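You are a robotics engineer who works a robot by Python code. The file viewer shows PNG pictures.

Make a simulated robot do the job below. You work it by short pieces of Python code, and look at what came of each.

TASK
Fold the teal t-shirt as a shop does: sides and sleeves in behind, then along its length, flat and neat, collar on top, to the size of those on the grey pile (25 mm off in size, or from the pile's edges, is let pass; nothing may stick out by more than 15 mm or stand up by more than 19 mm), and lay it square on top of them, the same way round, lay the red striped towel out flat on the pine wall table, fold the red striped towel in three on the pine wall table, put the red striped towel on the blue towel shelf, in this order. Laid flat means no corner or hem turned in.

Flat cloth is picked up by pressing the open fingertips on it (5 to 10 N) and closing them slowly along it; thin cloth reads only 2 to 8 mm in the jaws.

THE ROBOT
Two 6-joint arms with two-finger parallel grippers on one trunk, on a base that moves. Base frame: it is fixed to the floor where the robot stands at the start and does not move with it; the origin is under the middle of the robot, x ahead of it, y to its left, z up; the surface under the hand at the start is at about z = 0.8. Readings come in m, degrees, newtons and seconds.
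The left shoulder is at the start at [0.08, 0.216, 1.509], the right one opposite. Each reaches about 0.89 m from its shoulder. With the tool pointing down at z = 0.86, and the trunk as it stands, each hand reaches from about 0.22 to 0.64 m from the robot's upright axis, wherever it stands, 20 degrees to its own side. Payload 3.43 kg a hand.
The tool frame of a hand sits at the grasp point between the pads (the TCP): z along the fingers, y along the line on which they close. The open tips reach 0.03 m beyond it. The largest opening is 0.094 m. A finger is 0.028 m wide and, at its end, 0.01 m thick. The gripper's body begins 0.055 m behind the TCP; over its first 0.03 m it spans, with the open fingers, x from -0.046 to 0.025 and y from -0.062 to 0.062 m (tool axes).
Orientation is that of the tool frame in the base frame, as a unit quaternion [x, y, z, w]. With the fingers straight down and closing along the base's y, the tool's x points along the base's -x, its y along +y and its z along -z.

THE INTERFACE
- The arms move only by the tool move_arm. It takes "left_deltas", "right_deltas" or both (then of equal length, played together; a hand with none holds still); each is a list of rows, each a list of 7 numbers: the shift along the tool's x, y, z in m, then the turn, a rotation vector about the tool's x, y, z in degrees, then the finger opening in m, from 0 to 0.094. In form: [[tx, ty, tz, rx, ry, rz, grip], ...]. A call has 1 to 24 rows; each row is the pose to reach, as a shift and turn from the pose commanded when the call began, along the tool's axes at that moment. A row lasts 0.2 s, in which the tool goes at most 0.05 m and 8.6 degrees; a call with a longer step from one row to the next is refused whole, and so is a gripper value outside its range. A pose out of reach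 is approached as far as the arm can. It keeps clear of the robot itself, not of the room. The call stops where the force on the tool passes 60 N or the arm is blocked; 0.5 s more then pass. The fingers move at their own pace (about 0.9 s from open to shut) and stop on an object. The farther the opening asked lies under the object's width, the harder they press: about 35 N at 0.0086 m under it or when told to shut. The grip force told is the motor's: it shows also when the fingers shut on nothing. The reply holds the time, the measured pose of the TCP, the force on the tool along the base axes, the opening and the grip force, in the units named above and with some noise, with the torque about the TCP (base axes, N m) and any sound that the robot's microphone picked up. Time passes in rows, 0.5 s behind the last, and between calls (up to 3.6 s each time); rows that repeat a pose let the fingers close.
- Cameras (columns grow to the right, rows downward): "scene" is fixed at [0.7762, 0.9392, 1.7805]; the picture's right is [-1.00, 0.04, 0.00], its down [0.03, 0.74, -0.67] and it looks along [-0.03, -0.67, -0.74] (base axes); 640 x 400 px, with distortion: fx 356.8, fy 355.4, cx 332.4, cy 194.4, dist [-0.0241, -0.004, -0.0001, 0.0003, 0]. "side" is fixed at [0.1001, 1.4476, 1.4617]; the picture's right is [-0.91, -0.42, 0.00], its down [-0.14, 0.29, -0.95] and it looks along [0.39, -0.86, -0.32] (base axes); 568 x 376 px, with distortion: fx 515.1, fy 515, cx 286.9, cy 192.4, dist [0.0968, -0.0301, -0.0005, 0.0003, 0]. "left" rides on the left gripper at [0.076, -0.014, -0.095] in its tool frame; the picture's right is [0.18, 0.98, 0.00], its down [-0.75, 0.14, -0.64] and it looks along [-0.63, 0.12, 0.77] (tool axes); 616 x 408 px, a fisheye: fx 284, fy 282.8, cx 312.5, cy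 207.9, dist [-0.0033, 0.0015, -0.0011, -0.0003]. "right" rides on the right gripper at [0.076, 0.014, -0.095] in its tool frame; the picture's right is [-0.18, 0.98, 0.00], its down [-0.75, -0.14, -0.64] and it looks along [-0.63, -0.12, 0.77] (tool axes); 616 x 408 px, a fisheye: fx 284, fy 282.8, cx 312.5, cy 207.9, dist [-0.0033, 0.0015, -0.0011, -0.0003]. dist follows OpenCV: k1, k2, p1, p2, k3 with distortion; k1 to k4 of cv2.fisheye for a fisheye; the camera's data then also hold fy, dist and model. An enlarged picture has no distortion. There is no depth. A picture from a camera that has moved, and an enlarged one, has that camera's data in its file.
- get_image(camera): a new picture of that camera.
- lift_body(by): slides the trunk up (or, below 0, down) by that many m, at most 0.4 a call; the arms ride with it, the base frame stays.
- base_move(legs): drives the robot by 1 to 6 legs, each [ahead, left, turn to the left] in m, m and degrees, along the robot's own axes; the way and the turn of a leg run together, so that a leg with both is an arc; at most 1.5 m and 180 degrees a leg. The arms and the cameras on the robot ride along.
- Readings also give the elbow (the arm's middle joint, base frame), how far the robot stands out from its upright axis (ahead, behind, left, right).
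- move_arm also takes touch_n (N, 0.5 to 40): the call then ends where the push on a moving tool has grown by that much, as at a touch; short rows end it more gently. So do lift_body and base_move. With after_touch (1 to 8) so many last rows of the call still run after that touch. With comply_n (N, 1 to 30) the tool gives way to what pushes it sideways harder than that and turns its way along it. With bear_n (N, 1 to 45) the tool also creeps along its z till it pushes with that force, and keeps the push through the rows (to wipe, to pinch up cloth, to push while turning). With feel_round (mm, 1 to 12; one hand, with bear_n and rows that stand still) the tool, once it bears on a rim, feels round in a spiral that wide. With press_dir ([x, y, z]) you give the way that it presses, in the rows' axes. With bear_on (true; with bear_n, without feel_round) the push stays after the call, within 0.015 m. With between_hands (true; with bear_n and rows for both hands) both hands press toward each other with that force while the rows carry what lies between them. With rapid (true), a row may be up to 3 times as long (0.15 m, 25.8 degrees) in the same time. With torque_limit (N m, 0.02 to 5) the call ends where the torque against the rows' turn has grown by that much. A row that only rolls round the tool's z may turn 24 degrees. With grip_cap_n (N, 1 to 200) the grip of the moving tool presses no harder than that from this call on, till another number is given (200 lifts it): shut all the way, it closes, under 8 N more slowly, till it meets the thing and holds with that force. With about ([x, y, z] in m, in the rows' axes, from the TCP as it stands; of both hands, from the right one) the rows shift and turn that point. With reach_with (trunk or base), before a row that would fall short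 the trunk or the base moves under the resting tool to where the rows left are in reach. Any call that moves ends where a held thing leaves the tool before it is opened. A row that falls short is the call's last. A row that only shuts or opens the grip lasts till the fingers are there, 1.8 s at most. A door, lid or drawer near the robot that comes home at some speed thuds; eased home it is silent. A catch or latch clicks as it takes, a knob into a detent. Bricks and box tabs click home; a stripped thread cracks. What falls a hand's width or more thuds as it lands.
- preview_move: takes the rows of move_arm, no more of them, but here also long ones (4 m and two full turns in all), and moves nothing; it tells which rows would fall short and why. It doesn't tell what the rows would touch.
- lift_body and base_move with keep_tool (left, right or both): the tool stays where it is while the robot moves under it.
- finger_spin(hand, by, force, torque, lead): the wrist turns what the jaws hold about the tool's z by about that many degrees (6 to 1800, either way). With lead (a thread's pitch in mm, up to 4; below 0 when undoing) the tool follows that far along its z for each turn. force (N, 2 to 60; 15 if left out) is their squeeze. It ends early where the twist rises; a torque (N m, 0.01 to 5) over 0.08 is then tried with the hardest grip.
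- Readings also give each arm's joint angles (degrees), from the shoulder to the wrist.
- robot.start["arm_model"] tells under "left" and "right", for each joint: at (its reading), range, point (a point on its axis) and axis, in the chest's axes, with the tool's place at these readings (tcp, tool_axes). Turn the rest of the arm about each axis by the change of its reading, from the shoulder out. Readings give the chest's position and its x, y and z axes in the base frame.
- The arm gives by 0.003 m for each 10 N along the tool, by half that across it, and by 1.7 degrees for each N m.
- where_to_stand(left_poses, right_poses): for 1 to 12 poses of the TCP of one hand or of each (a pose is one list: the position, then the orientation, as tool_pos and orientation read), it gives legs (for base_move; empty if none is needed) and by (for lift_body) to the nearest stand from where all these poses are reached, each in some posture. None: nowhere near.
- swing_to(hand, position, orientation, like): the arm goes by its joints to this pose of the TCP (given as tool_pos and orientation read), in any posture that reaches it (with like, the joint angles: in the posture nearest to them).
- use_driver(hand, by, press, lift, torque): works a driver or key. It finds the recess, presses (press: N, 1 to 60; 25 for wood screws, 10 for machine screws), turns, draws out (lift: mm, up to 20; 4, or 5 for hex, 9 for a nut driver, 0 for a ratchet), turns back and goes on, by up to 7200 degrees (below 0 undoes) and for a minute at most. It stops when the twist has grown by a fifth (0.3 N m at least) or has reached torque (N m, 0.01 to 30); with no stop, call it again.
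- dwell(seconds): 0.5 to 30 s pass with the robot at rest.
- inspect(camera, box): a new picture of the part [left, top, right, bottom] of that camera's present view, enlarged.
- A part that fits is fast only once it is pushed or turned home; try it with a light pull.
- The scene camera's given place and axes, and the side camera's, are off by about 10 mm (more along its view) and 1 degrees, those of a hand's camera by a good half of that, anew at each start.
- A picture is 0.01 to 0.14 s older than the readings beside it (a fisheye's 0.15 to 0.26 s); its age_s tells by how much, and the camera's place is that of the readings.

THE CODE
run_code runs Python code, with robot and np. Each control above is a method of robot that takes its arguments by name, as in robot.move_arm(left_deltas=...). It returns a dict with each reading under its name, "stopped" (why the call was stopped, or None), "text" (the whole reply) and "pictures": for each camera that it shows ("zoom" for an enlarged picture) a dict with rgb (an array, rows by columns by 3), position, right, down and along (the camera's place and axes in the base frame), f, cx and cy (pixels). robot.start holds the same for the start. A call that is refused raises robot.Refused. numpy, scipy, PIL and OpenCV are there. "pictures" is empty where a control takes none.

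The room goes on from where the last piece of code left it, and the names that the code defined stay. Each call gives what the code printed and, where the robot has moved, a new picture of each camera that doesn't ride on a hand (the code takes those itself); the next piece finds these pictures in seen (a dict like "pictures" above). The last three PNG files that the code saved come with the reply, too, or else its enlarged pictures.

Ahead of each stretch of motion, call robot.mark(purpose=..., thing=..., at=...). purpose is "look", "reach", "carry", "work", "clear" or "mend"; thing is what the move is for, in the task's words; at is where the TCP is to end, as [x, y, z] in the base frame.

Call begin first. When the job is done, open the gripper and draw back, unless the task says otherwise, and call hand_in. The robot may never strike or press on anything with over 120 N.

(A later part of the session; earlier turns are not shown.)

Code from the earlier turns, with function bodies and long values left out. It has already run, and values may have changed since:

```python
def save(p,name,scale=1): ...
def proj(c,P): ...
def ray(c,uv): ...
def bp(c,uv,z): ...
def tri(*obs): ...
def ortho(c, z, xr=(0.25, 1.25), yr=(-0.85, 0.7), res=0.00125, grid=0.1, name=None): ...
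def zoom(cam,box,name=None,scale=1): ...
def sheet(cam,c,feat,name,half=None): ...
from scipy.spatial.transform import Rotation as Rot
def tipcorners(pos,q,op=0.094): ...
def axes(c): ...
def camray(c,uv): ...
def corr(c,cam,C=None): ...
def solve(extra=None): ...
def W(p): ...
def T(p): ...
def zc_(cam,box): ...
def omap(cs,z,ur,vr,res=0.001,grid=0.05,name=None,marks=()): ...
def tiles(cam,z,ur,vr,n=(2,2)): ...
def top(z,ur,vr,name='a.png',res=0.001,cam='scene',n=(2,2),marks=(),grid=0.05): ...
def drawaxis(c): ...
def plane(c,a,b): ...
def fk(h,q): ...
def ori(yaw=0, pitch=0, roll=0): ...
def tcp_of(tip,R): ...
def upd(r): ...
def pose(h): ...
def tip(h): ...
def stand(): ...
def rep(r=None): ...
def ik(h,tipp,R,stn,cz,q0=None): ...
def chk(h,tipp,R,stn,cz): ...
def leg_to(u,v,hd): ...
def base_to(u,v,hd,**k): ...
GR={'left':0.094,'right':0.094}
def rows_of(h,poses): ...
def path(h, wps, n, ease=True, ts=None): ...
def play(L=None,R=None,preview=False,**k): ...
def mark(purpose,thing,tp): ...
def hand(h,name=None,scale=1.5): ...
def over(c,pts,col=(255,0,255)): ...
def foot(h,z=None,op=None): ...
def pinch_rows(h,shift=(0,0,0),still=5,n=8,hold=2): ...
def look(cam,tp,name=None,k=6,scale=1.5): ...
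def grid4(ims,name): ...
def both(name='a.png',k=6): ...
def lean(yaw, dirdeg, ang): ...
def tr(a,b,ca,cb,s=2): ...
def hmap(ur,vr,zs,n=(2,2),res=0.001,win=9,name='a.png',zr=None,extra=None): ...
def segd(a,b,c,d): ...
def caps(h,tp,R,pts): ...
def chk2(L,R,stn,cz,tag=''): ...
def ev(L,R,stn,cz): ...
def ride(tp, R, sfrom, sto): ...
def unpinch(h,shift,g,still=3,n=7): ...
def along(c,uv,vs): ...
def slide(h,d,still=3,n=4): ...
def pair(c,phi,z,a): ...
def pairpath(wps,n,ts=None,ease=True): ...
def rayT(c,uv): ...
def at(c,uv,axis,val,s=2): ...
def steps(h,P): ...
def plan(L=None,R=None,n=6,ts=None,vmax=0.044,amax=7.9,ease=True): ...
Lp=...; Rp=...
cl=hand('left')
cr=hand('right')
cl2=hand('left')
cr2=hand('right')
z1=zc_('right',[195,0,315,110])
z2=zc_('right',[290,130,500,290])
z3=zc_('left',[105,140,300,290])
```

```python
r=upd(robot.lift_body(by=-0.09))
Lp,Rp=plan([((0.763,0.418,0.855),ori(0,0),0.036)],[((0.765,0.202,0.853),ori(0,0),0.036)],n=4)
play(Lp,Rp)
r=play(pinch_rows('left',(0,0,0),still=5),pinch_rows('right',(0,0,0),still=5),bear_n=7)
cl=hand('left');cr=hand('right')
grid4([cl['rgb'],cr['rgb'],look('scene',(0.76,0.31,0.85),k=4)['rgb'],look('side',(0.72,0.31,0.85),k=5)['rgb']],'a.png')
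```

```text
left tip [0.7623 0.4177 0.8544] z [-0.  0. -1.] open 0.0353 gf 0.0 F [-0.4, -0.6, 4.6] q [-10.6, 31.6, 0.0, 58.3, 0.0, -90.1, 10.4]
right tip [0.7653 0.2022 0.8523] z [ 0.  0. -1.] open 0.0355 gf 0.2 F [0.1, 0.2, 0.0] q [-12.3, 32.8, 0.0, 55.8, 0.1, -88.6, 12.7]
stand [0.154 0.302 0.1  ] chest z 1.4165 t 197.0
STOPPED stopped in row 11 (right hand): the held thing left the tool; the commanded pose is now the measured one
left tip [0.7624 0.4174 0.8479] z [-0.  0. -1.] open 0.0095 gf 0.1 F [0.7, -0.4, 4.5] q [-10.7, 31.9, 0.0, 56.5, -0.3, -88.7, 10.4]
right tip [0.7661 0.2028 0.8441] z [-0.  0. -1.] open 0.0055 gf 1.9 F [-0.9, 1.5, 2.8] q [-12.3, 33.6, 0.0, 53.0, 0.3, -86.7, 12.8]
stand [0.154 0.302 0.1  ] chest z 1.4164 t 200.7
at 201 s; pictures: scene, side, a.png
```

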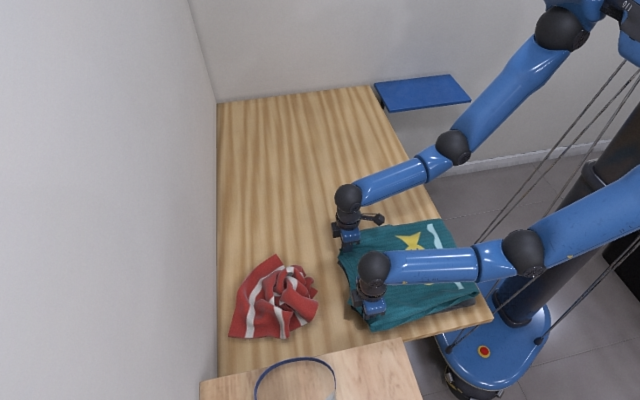

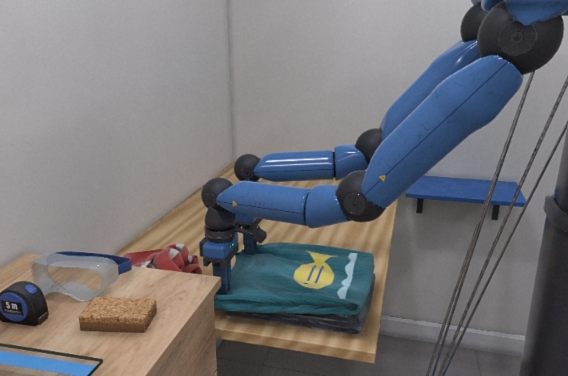

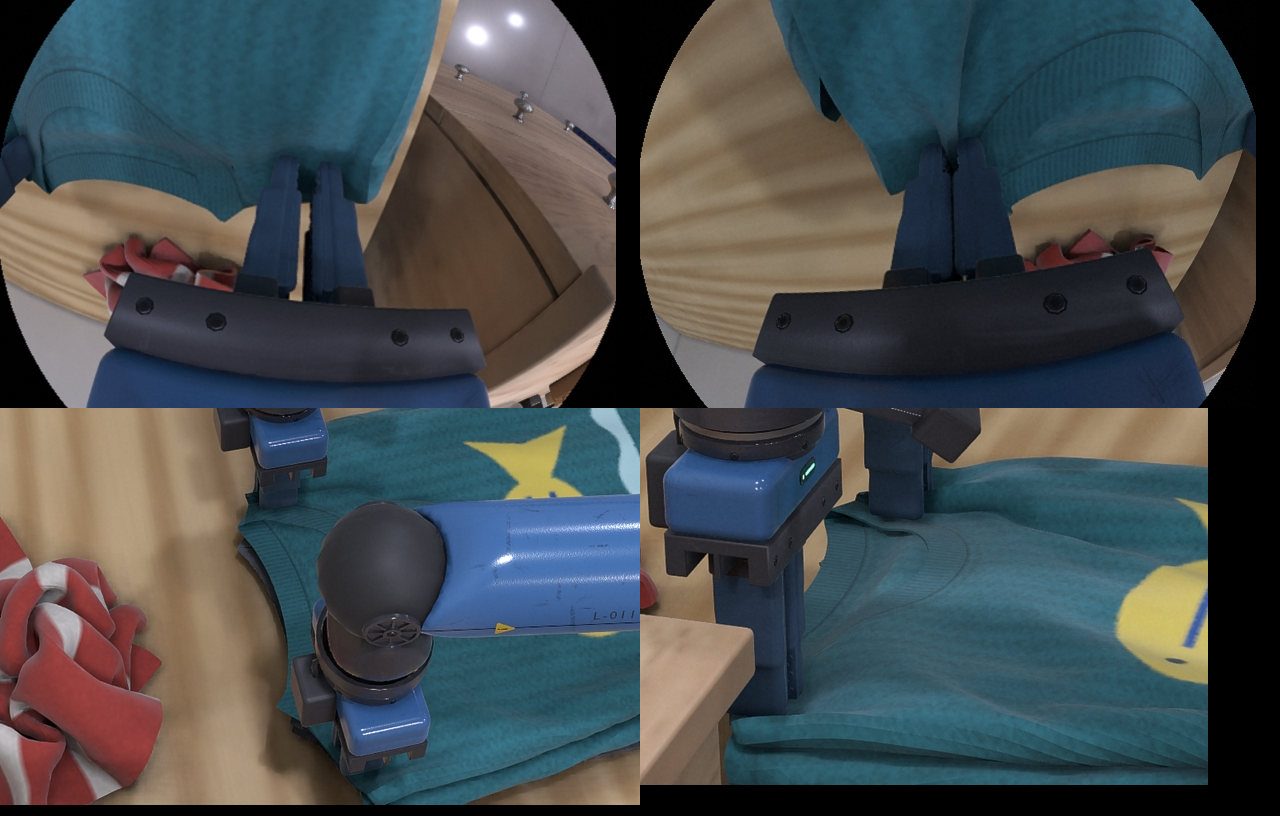

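```python
GR['left']=0.0095;GR['right']=0.0055
pl=tip('left');Rl=ori(0,0);pr=tip('right');Rr=pose('right')[1]
Lp=[(pl+[0,0,0.004],Rl,0.015),(pl+[0,-0.001,0.006],Rl,0.028),(pl+[0,-0.002,0.005],Rl,0.038),(pl+[0,-0.002,0.002],Rl,0.038),(pl+[0,-0.002,-0.003],Rl,0.038)]
play(Lp,[(pr,Rr,0)]*5)
r=play(pinch_rows('left',(0,0,0),still=5),None,bear_n=10)
cl=hand('left');cr=hand('right')
grid4([cl['rgb'],cr['rgb'],look('scene',(0.76,0.31,0.85),k=4)['rgb'],look('side',(0.72,0.31,0.85),k=5)['rgb']],'a.png')
```

```text
left tip [0.7622 0.4159 0.8466] z [-0.    0.01 -1.  ] open 0.0382 gf 0.0 F [0.3, 0.3, 9.9] q [-10.9, 32.1, 0.0, 55.9, -0.3, -88.3, 10.7]
right tip [0.766  0.2033 0.844 ] z [-0.    0.01 -1.  ] open 0.0027 gf 35.3 F [0.1, 0.9, 2.7] q [-12.3, 33.6, 0.0, 52.9, 0.4, -86.6, 12.9]
stand [0.154 0.302 0.1  ] chest z 1.4166 t 202.0
left tip [0.7634 0.4161 0.8461] z [ 0.01  0.01 -1.  ] open 0.0061 gf 5.5 F [0.7, 0.6, 10.1] q [-10.9, 31.9, 0.0, 56.2, -0.3, -87.8, 10.7]
right tip [0.7652 0.2027 0.8439] z [-0.    0.01 -1.  ] open 0.0027 gf 34.9 F [0.5, 2.3, 3.6] q [-12.3, 33.4, 0.0, 53.1, 0.4, -86.6, 12.8]
stand [0.154 0.302 0.1  ] chest z 1.4165 t 210.4
at 210 s; pictures: scene, side, a.png
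```

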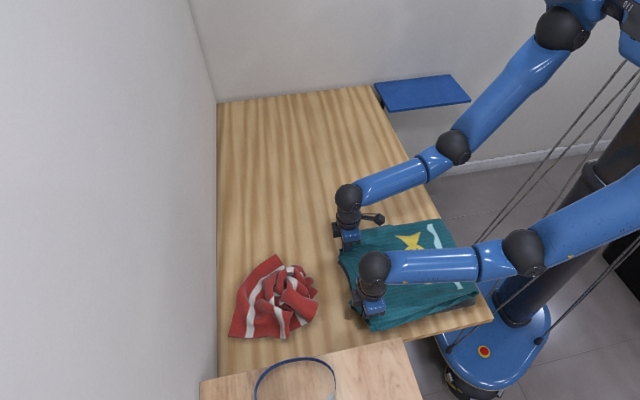

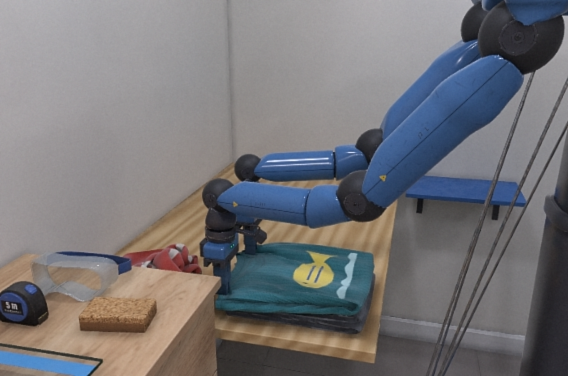

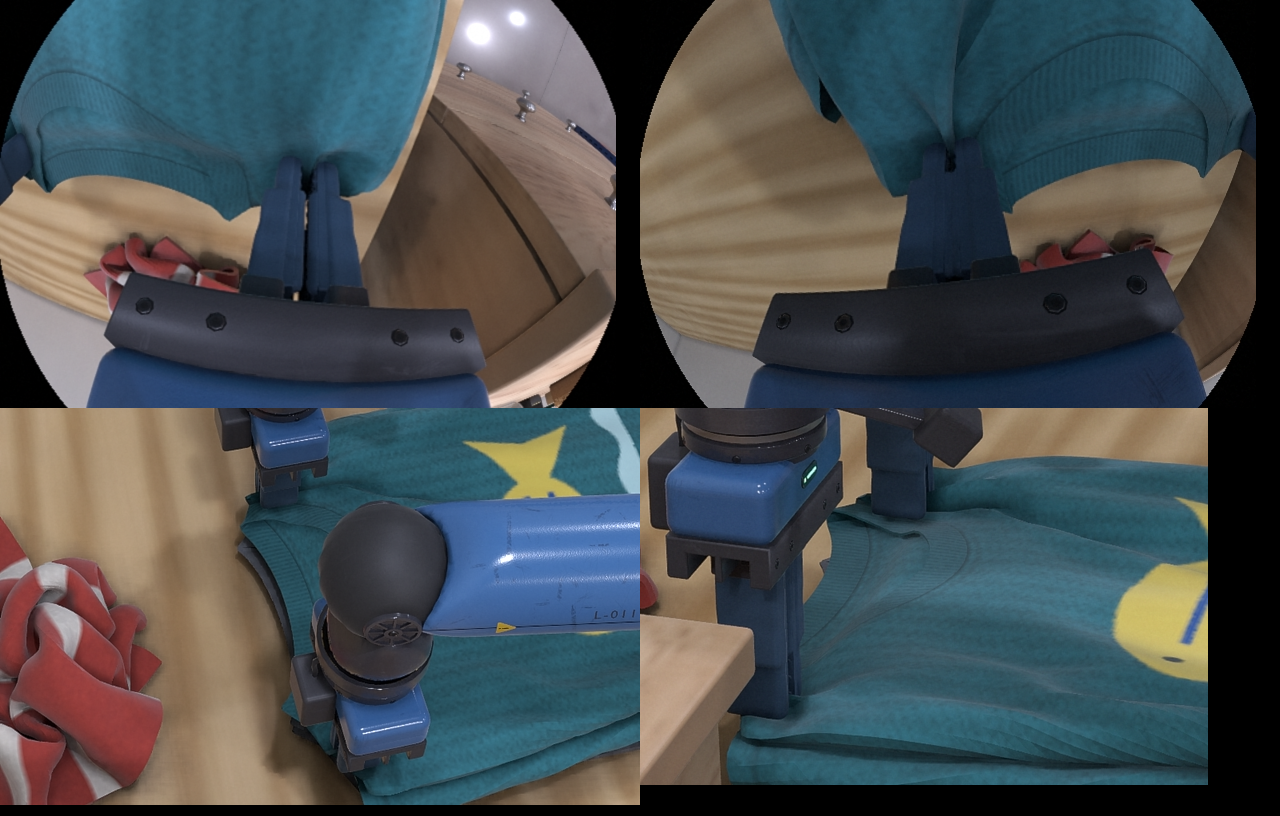

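```python
mark('mend','teal t-shirt',(0.43,0.42,0.89))
Lp,Rp=plan([((0.752,0.416,0.895),ori(0,0),0),((0.70,0.413,0.965),ori(0,5),0),((0.64,0.41,0.995),ori(0,12),0)],[((0.754,0.201,0.893),ori(0,0),0),((0.702,0.198,0.965),ori(0,5),0),((0.642,0.195,0.995),ori(0,12),0)],n=10)
play(Lp,Rp)
look('scene',(0.68,0.31,0.88),'a.png',k=3.2,scale=2);look('side',(0.66,0.31,0.9),'b.png',k=3.5,scale=2)
```

```text
left tip [0.6405 0.4098 0.9917] z [ 0.2  -0.01 -0.98] open 0.0055 gf 4.1 F [0.7, -1.1, 1.6] q [-16.3, 9.4, 0.0, 116.7, -3.1, -114.6, 14.5]
right tip [0.6435 0.1951 0.994 ] z [ 0.21  0.   -0.98] open 0.0027 gf 35.3 F [1.2, 1.3, -0.1] q [-16.9, 10.0, 0.0, 116.3, -3.8, -114.9, 14.9]
stand [0.154 0.302 0.1  ] chest z 1.4165 t 213.0
at 214 s; pictures: scene, side, a.png, b.png
```

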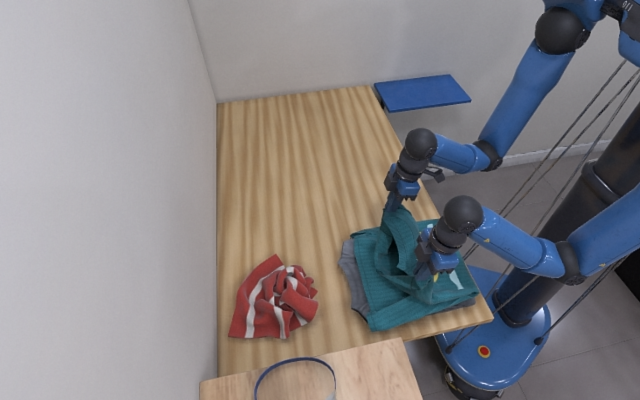

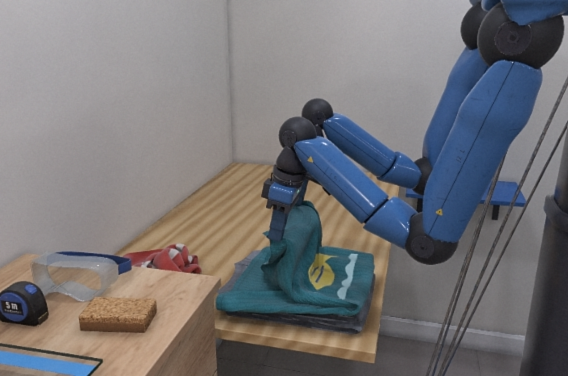

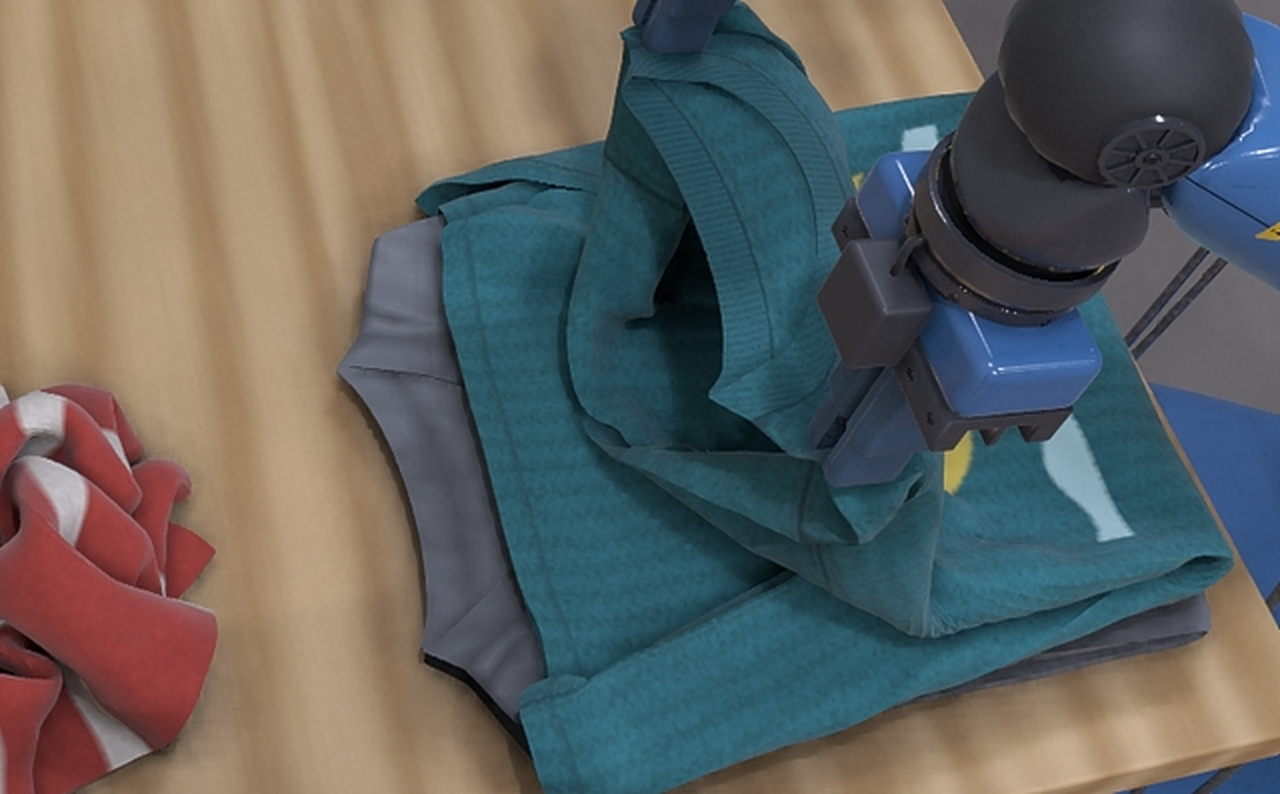

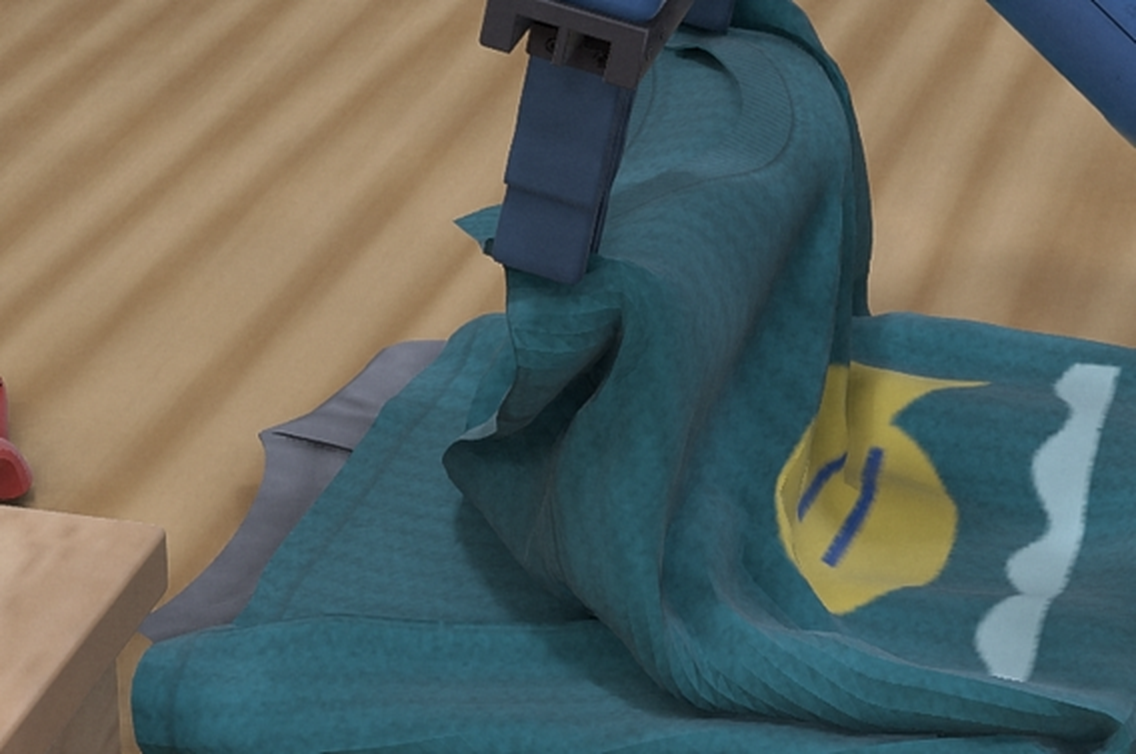

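```python
Lp,Rp=plan([((0.56,0.41,0.99),ori(0,22),0),((0.48,0.411,0.95),ori(0,28),0),((0.425,0.412,0.895),ori(0,30),0)],[((0.56,0.193,0.99),ori(0,22),0),((0.48,0.192,0.95),ori(0,28),0),((0.425,0.192,0.895),ori(0,30),0)],n=11)
r=play(Lp,Rp,preview=True)
if 'every row' in r['text']:
    play(Lp,Rp)
    top(0.87,(0.33,0.85),(0.08,0.52),'a.png',res=0.0006);look('side',(0.58,0.31,0.88),'b.png',k=3.2,scale=2)
```

```text
every row is in reach
left tip [0.4242 0.4121 0.896 ] z [ 0.5   0.   -0.87] open 0.0055 gf 4.0 F [2.1, -0.1, 2.8] q [-54.8, -37.6, 0.0, 133.0, -24.7, -78.2, 56.2]
right tip [0.4247 0.192  0.8953] z [ 0.5   0.   -0.87] open 0.0027 gf 34.9 F [3.1, 2.5, 0.7] q [-55.5, -37.2, 0.0, 132.7, -24.9, -78.5, 57.1]
stand [0.154 0.302 0.1  ] chest z 1.4165 t 216.2
at 216 s; pictures: scene, side, a.png, b.png
```

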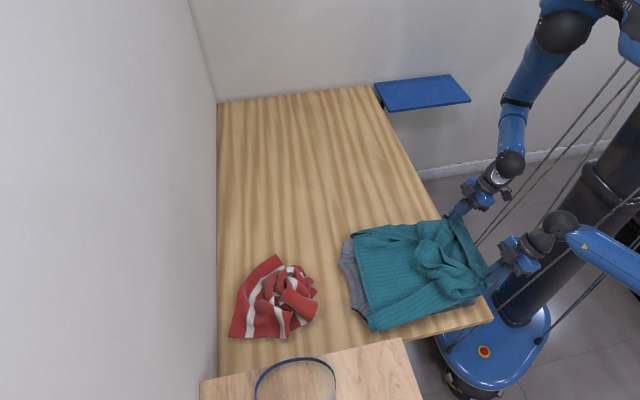

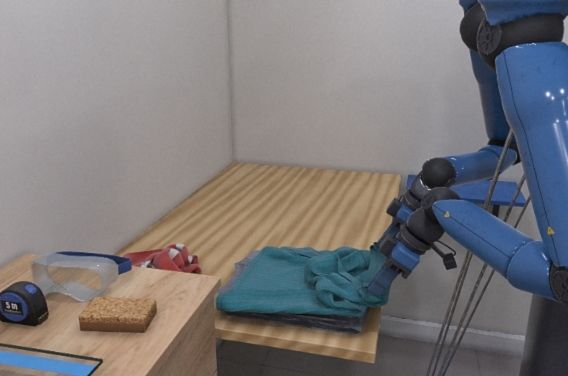

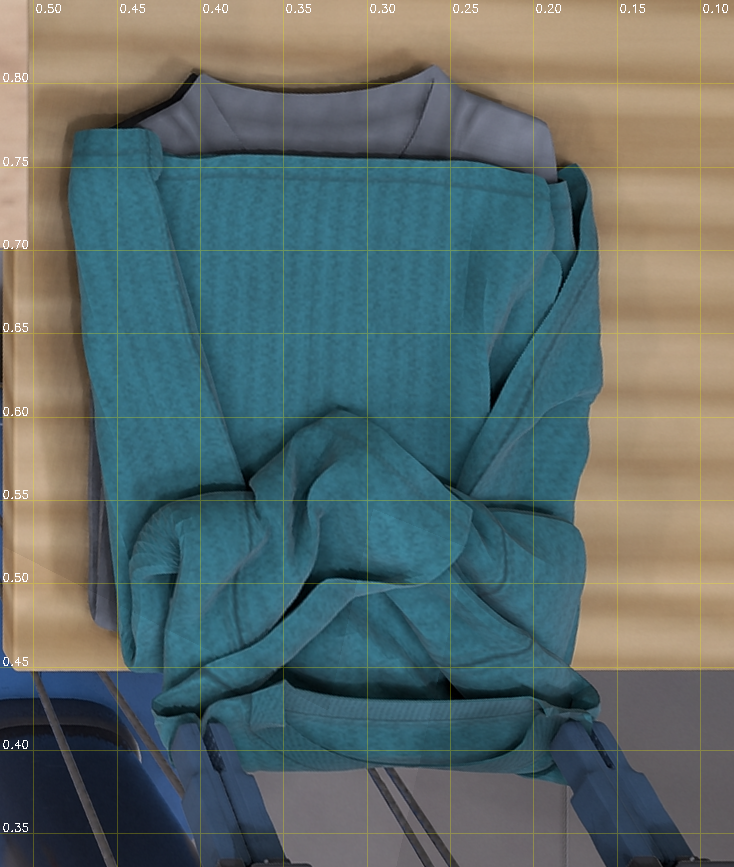

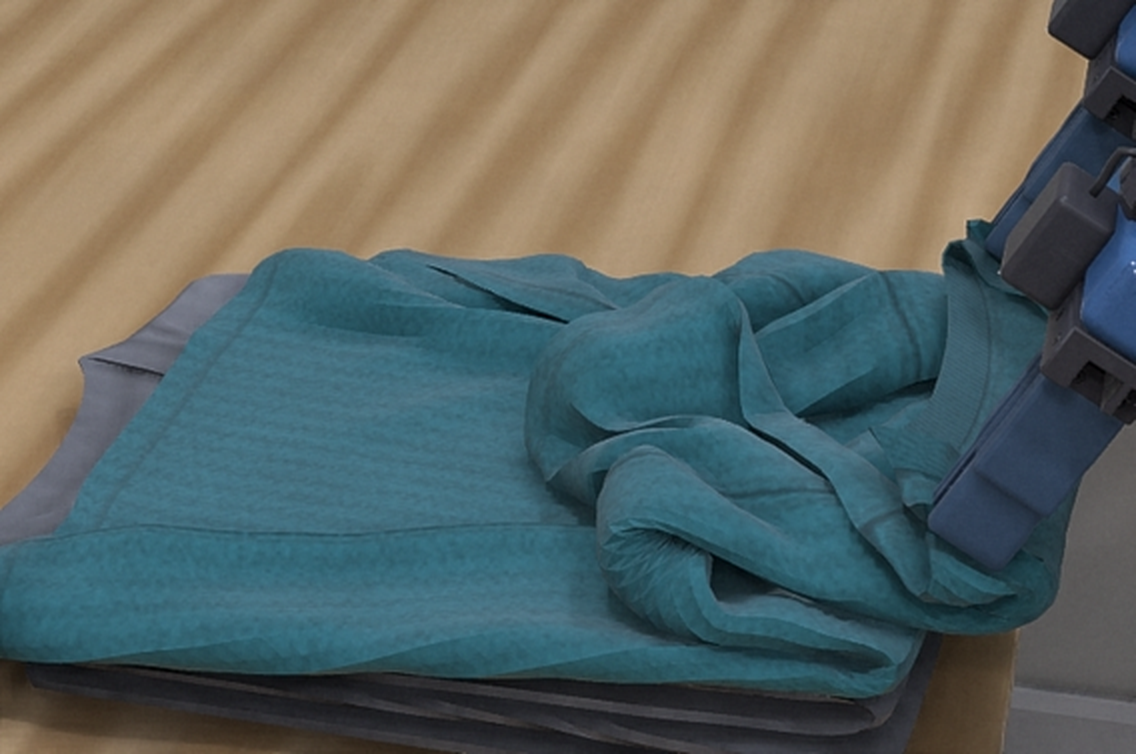

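```python
ca=look('scene',(0.66,0.21,0.85),'a.png',k=6,scale=2);cb=look('side',(0.66,0.21,0.85),'b.png',k=8,scale=2)
cr=hand('right','c.png')
```

```text
at 216 s; pictures: a.png, b.png, c.png
```

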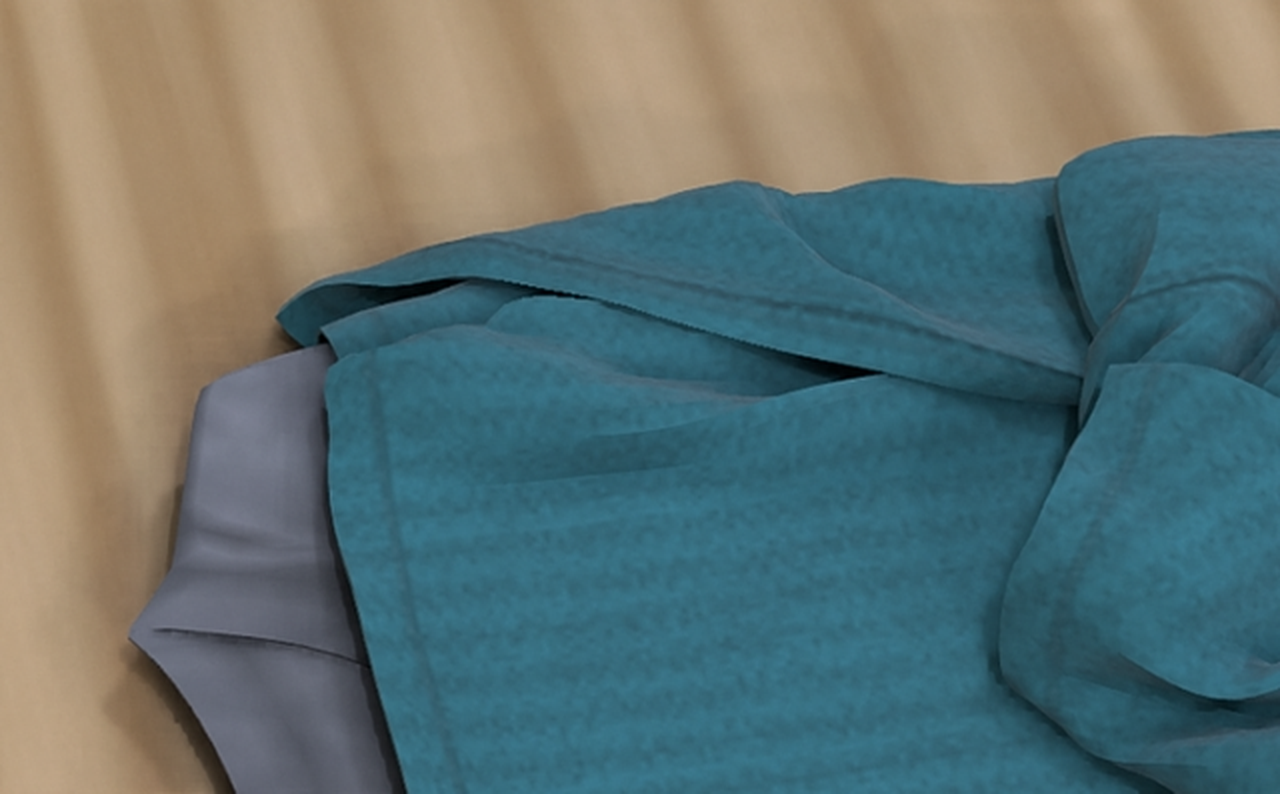

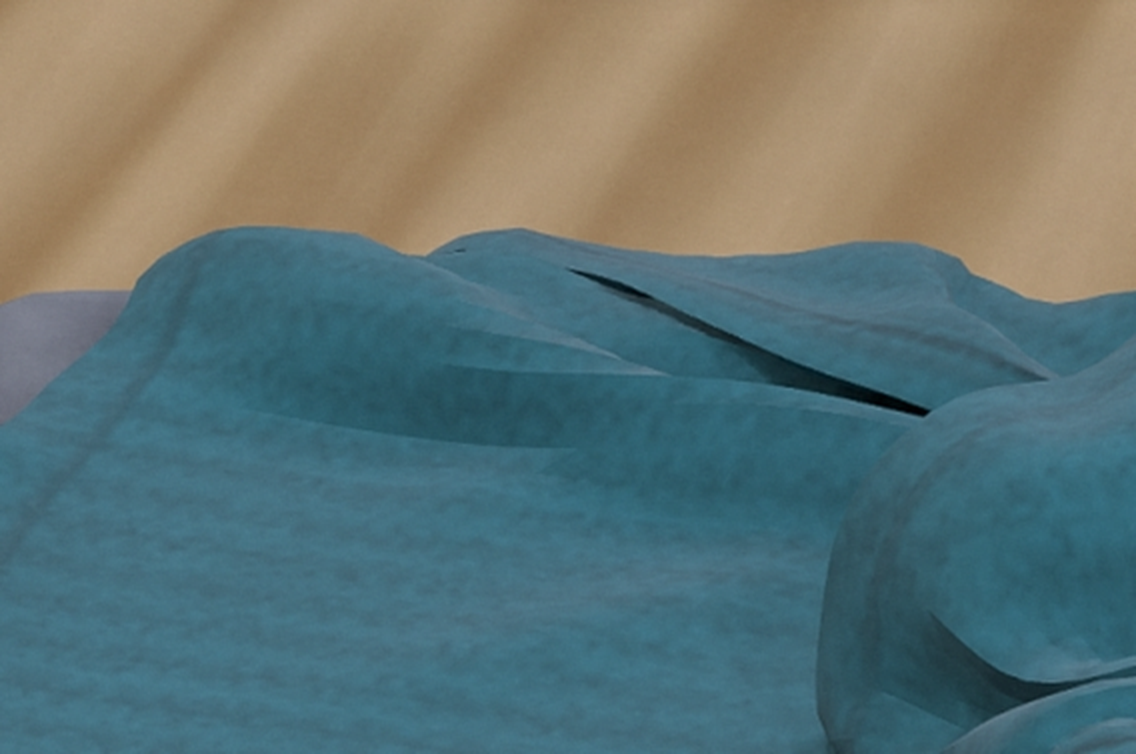

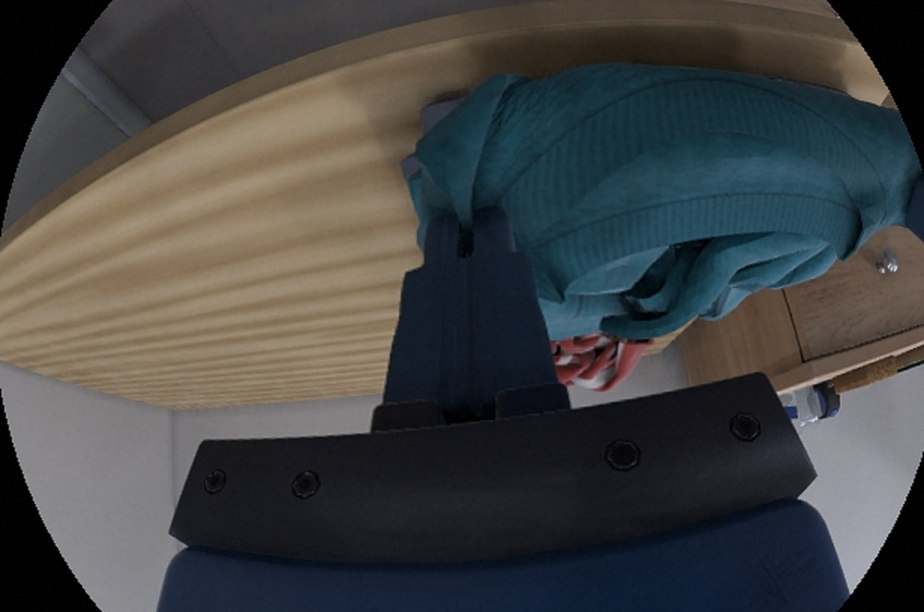

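```python
for nm,a,b in [('slitR',(880,375),(930,412)),('slitL',(490,281),(570,269)),('kink',(745,181),(905,243)),('hump',(350,355),(222,229))]:
    print(nm,tr(a,b,ca,cb))
Lp,Rp=plan([((0.455,0.412,0.903),ori(0,27),0),((0.485,0.412,0.898),ori(0,24),0)],[((0.455,0.192,0.900),ori(0,27),0),((0.485,0.192,0.890),ori(0,22),0)],n=5)
p=Rp[-1];Rp+=[(p[0],p[1],0.012),(p[0],p[1],0.02),(p[0]+[0,0,0.002],p[1],0.024),(p[0]+[-0.002,0,0.012],p[1],0.026),(p[0]+[-0.002,0,0.028],p[1],0.028)];Lp+=[Lp[-1]]*5
play(Lp,Rp)
_,Rp=plan(None,[((0.52,0.18,0.955),ori(0,20),0.03),((0.70,0.15,0.95),ori(0,5),0.034)],n=8)
play(None,Rp)
cr=hand('right','c.png');ca=look('scene',(0.60,0.28,0.86),'a.png',k=3.5,scale=2)
```

```text
slitR (array([0.5989, 0.2194, 0.8582]), [0.0003, 0.0003])
slitL (array([0.6805, 0.1507, 0.8386]), [0.0057, 0.0057])
kink (array([0.6151, 0.152 , 0.8567]), [0.0022, 0.0022])
hump (array([0.731 , 0.1798, 0.8557]), [0.0023, 0.0023])
left tip [0.4848 0.4116 0.8971] z [ 0.41 -0.   -0.91] open 0.0034 gf 35.1 F [1.5, 1.0, 2.4] q [-33.6, -26.7, 0.0, 129.8, -13.0, -82.8, 32.7]
right tip [0.4824 0.1919 0.9175] z [ 0.37 -0.01 -0.93] open 0.0277 gf 0.1 F [0.6, -1.0, -1.3] q [-34.0, -24.9, 0.0, 132.9, -12.5, -89.9, 32.2]
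stand [0.154 0.302 0.1  ] chest z 1.4165 t 220.1
left tip [0.4854 0.4117 0.8968] z [ 0.4  -0.   -0.91] open 0.0034 gf 35.1 F [1.5, 1.2, 2.7] q [-33.6, -26.7, 0.0, 129.8, -13.0, -82.8, 32.7]
right tip [0.7007 0.1498 0.9504] z [ 0.09  0.01 -1.  ] open 0.0338 gf 0.1 F [0.6, 0.5, 0.6] q [-8.0, 18.0, 0.0, 97.2, -0.3, -110.1, 7.8]
stand [0.154 0.302 0.1  ] chest z 1.4165 t 222.3
at 222 s; pictures: scene, side, c.png, a.png
```

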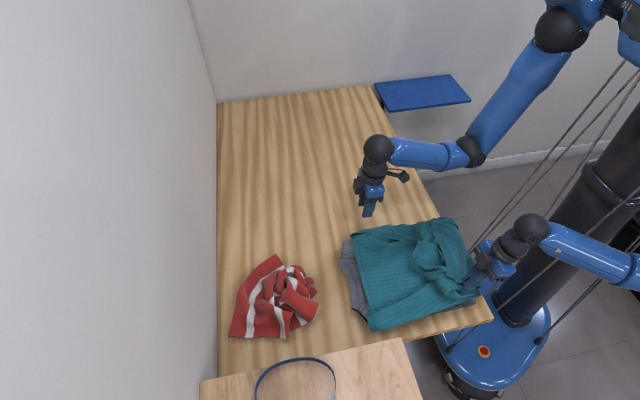

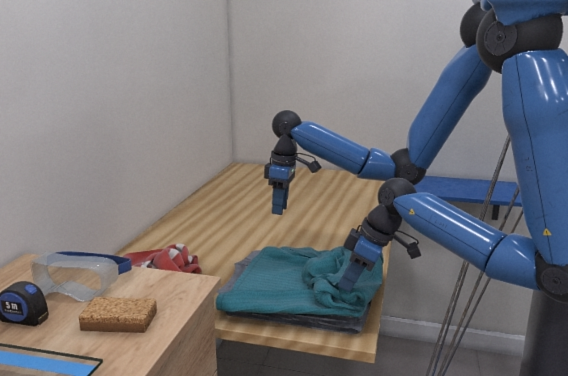

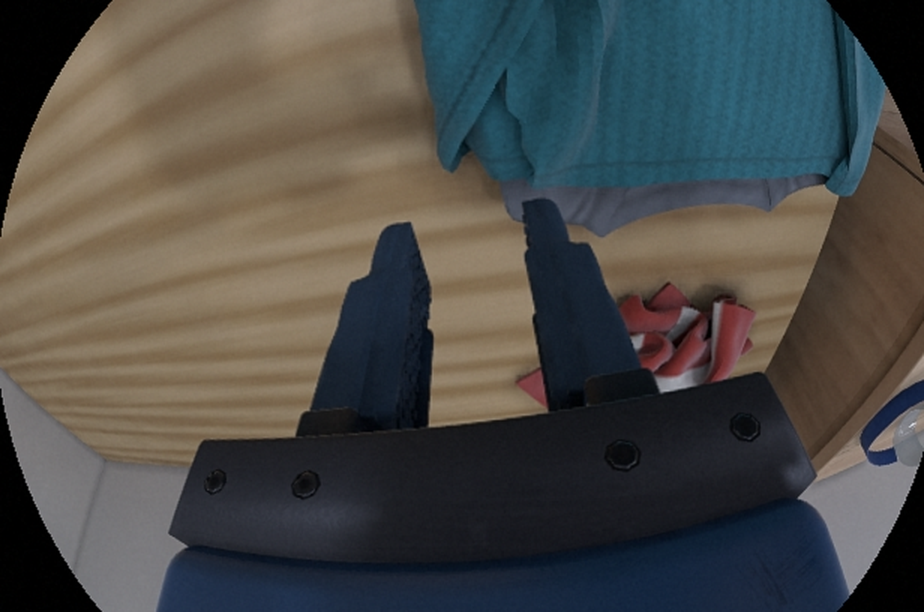

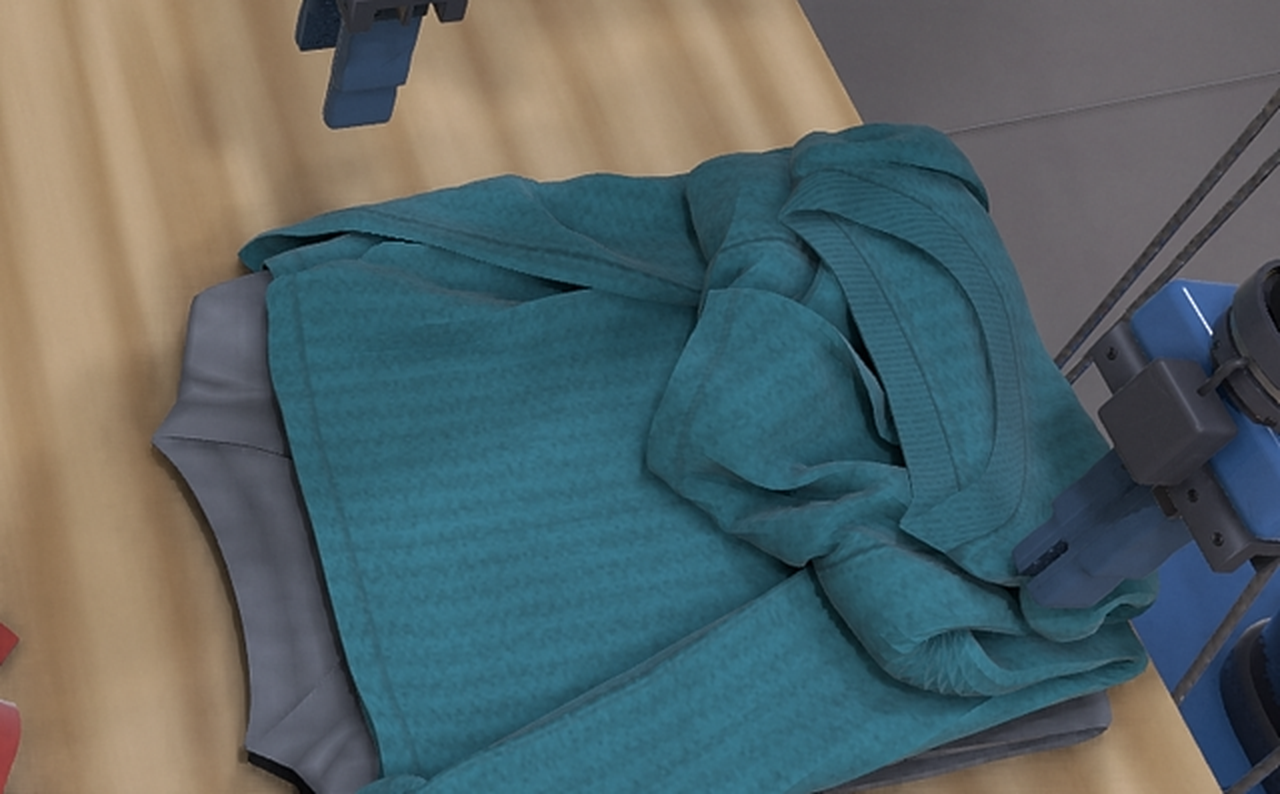

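```python
z1=zc_('right',[265,0,415,140]);save(z1,'a.png',2)
ca=look('scene',(0.68,0.17,0.84),'b.png',k=6,scale=2)
```

```text
at 222 s; pictures: a.png, b.png
```

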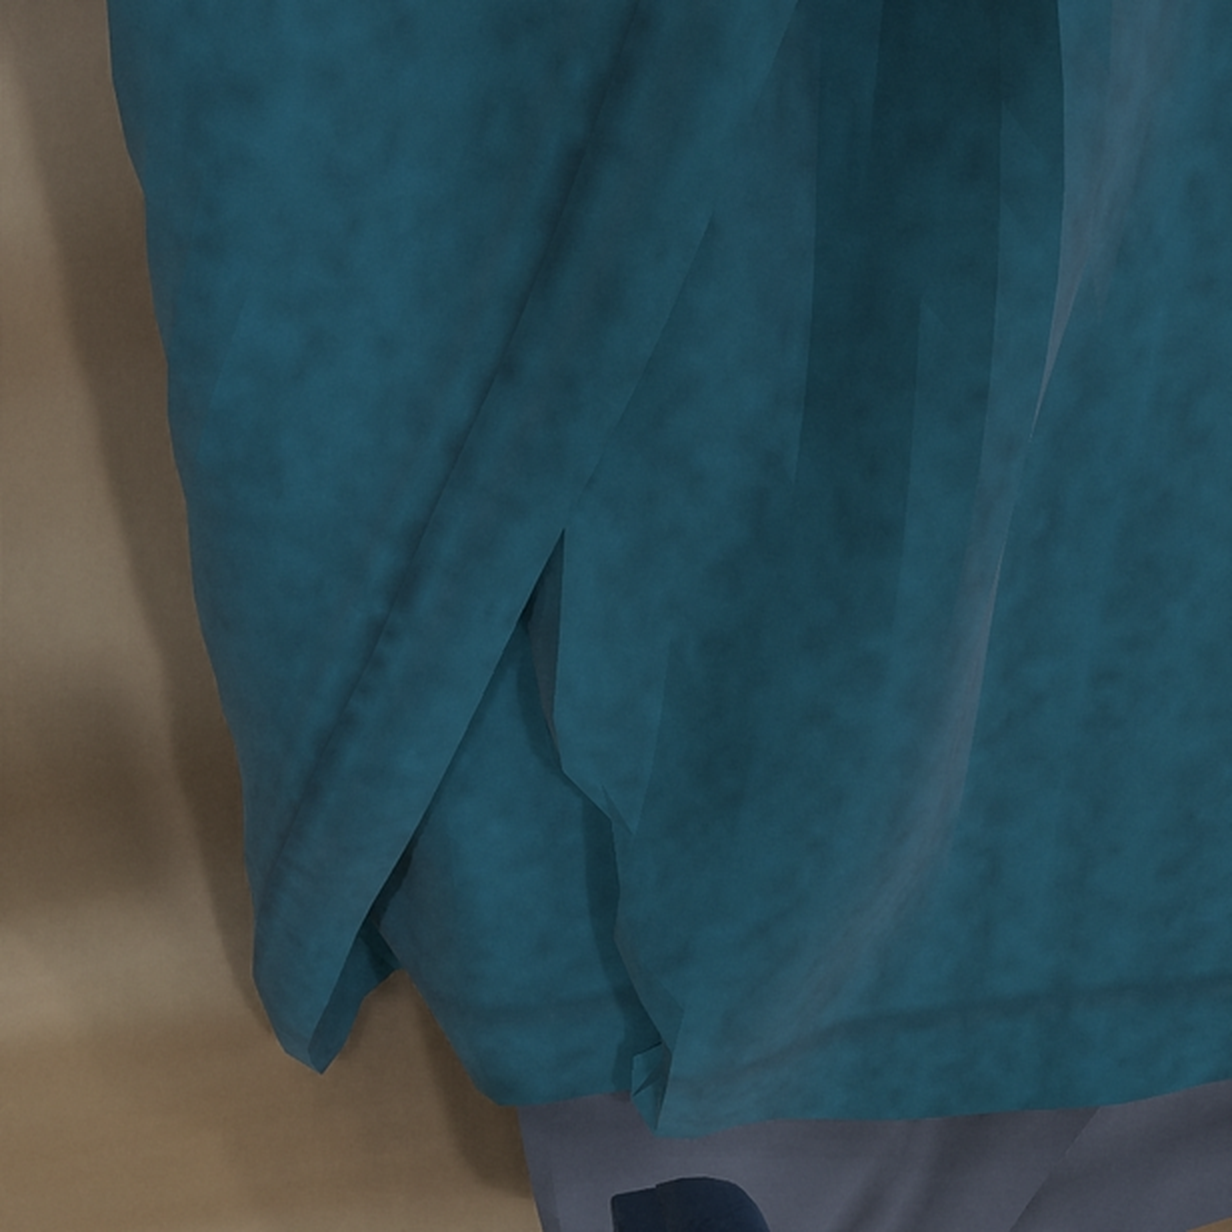

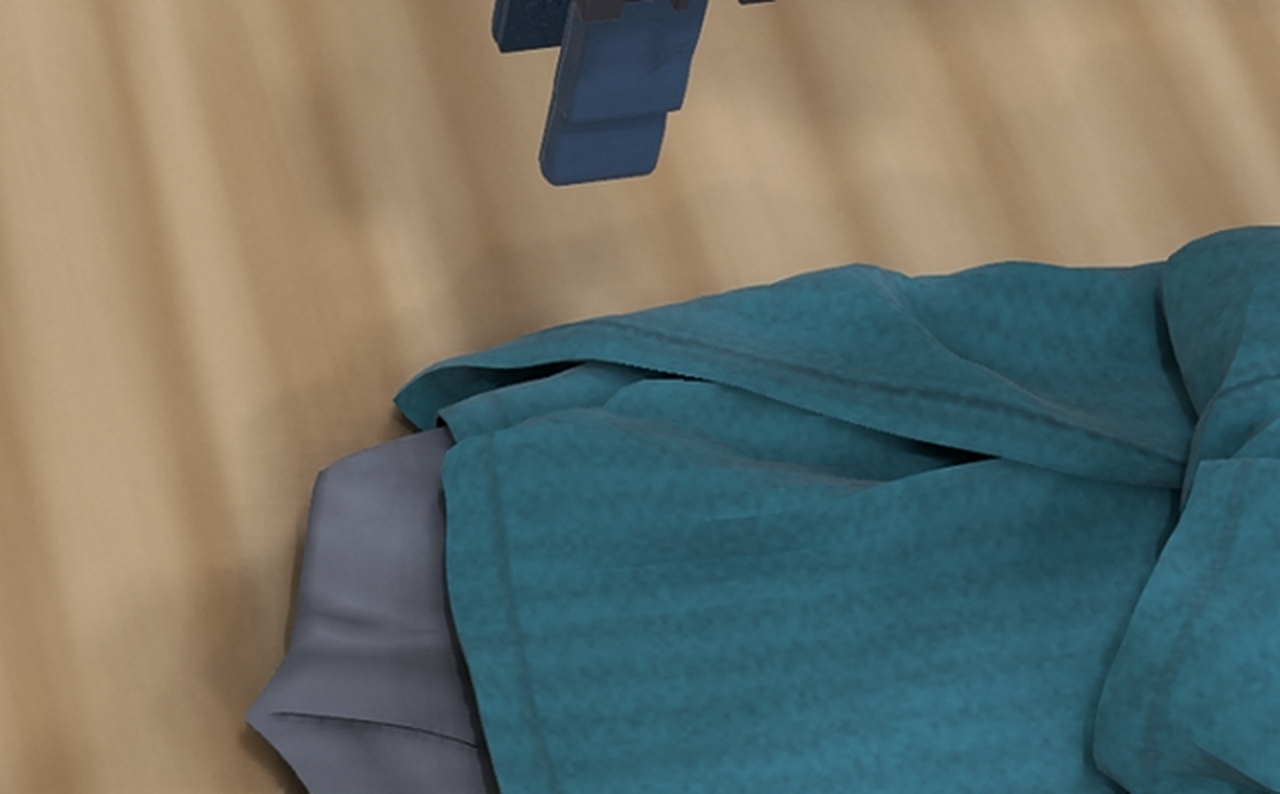

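```python
for nm,a,b in [('corner',(323,1075),(394,400)),('pleat',(660,1135),(447,452)),('hem',(500,1105),(438,412)),('cross',(563,530),(705,382)),('cross2',(405,855),(592,363)),('pleat2',(563,768),(640,380))]:
    print(nm,tr(a,b,z1,ca))
# the flap's edge as a curve: match by least ray distance
A=np.array([(323,1075),(312,1045),(345,955),(405,850),(470,715),(563,530),(640,375),(715,210),(790,20)],float)
B=np.array([(394,400),(410,382),(440,368),(490,366),(540,364),(590,360),(650,371),(705,382),(780,402),(860,425),(930,443),(1000,458),(1090,478),(1180,490)],float)
def curve3(A,ca_,B,cb_,s=2,n=200):
    t=np.linspace(0,len(B)-1,n);Bd=np.c_[np.interp(t,range(len(B)),B[:,0]),np.interp(t,range(len(B)),B[:,1])]
    for a in A:
        o=[tr(a,b,ca_,cb_,s) for b in Bd];k=int(np.argmin([x[1][0] for x in o]));print(a,Bd[k].round(),o[k])
curve3(A,z1,B,ca)
```

```text
corner (array([0.7406, 0.137 , 0.8137]), [0.0003, 0.0003])
pleat (array([0.7389, 0.1833, 0.8536]), [0.0, 0.0])
hem (array([0.7358, 0.163 , 0.8427]), [0.0002, 0.0002])
cross (array([0.6665, 0.1782, 0.8561]), [0.0, 0.0])
cross2 (array([0.6949, 0.1585, 0.8499]), [0.0036, 0.0036])
pleat2 (array([0.6861, 0.1763, 0.8619]), [0.0018, 0.0018])
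[ 323. 1075.] [400. 393.] (array([0.739 , 0.1373, 0.8171]), [0.0002, 0.0002])
[ 312. 1045.] [427. 374.] (array([0.7313, 0.1371, 0.8232]), [0.0, 0.0])
[345. 955.] [494. 366.] (array([0.715 , 0.1453, 0.8334]), [0.0001, 0.0001])
[405. 850.] [562. 362.] (array([0.6991, 0.156 , 0.8447]), [0.0001, 0.0001])
[470. 715.] [631. 368.] (array([0.6833, 0.1662, 0.8515]), [0.0001, 0.0001])
[563. 530.] [704. 382.] (array([0.6666, 0.1782, 0.856 ]), [0.0001, 0.0001])
[640. 375.] [758. 396.] (array([0.6546, 0.187 , 0.858 ]), [0.0001, 0.0001])
[715. 210.] [809. 410.] (array([0.6432, 0.1948, 0.8589]), [0.0, 0.0])
[790.  20.] [861. 425.] (array([0.6314, 0.2021, 0.8586]), [0.0002, 0.0002])
at 222 s; pictures: none, as the robot has not moved
```

```python
mark('mend','teal t-shirt',(0.725,0.13,0.813))
Rg=ori(-18,0);ey=np.array([0.309,0.951,0])
def c_(u,v,z,g): return (np.array([u,v,z])-ey*g/2,Rg,g)
_,Rp=plan(None,[c_(0.729,0.156,0.872,0.03),c_(0.729,0.154,0.852,0.03),c_(0.728,0.147,0.834,0.03),c_(0.727,0.140,0.813,0.03)],n=10,ts=[0.45,0.62,0.8,1])
play(None,Rp)
z1=zc_('right',[215,20,395,200]);ca=look('scene',(0.70,0.16,0.84),k=6)
grid4([z1['rgb'],ca['rgb'],hand('right')['rgb'],look('side',(0.70,0.16,0.84),k=6)['rgb']],'a.png')
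```

```text
left tip [0.4849 0.4116 0.897 ] z [ 0.41 -0.   -0.91] open 0.0034 gf 35.1 F [1.6, 1.3, 2.0] q [-33.6, -26.7, 0.0, 129.8, -13.0, -82.8, 32.7]
right tip [0.7221 0.1259 0.8126] z [-0.  0. -1.] open 0.0309 gf 0.0 F [-0.4, 0.5, 1.2] q [-4.7, 22.8, 0.0, 65.1, 0.1, -87.9, 22.9]
stand [0.154 0.302 0.1  ] chest z 1.4165 t 224.6
at 225 s; pictures: scene, side, a.png
```

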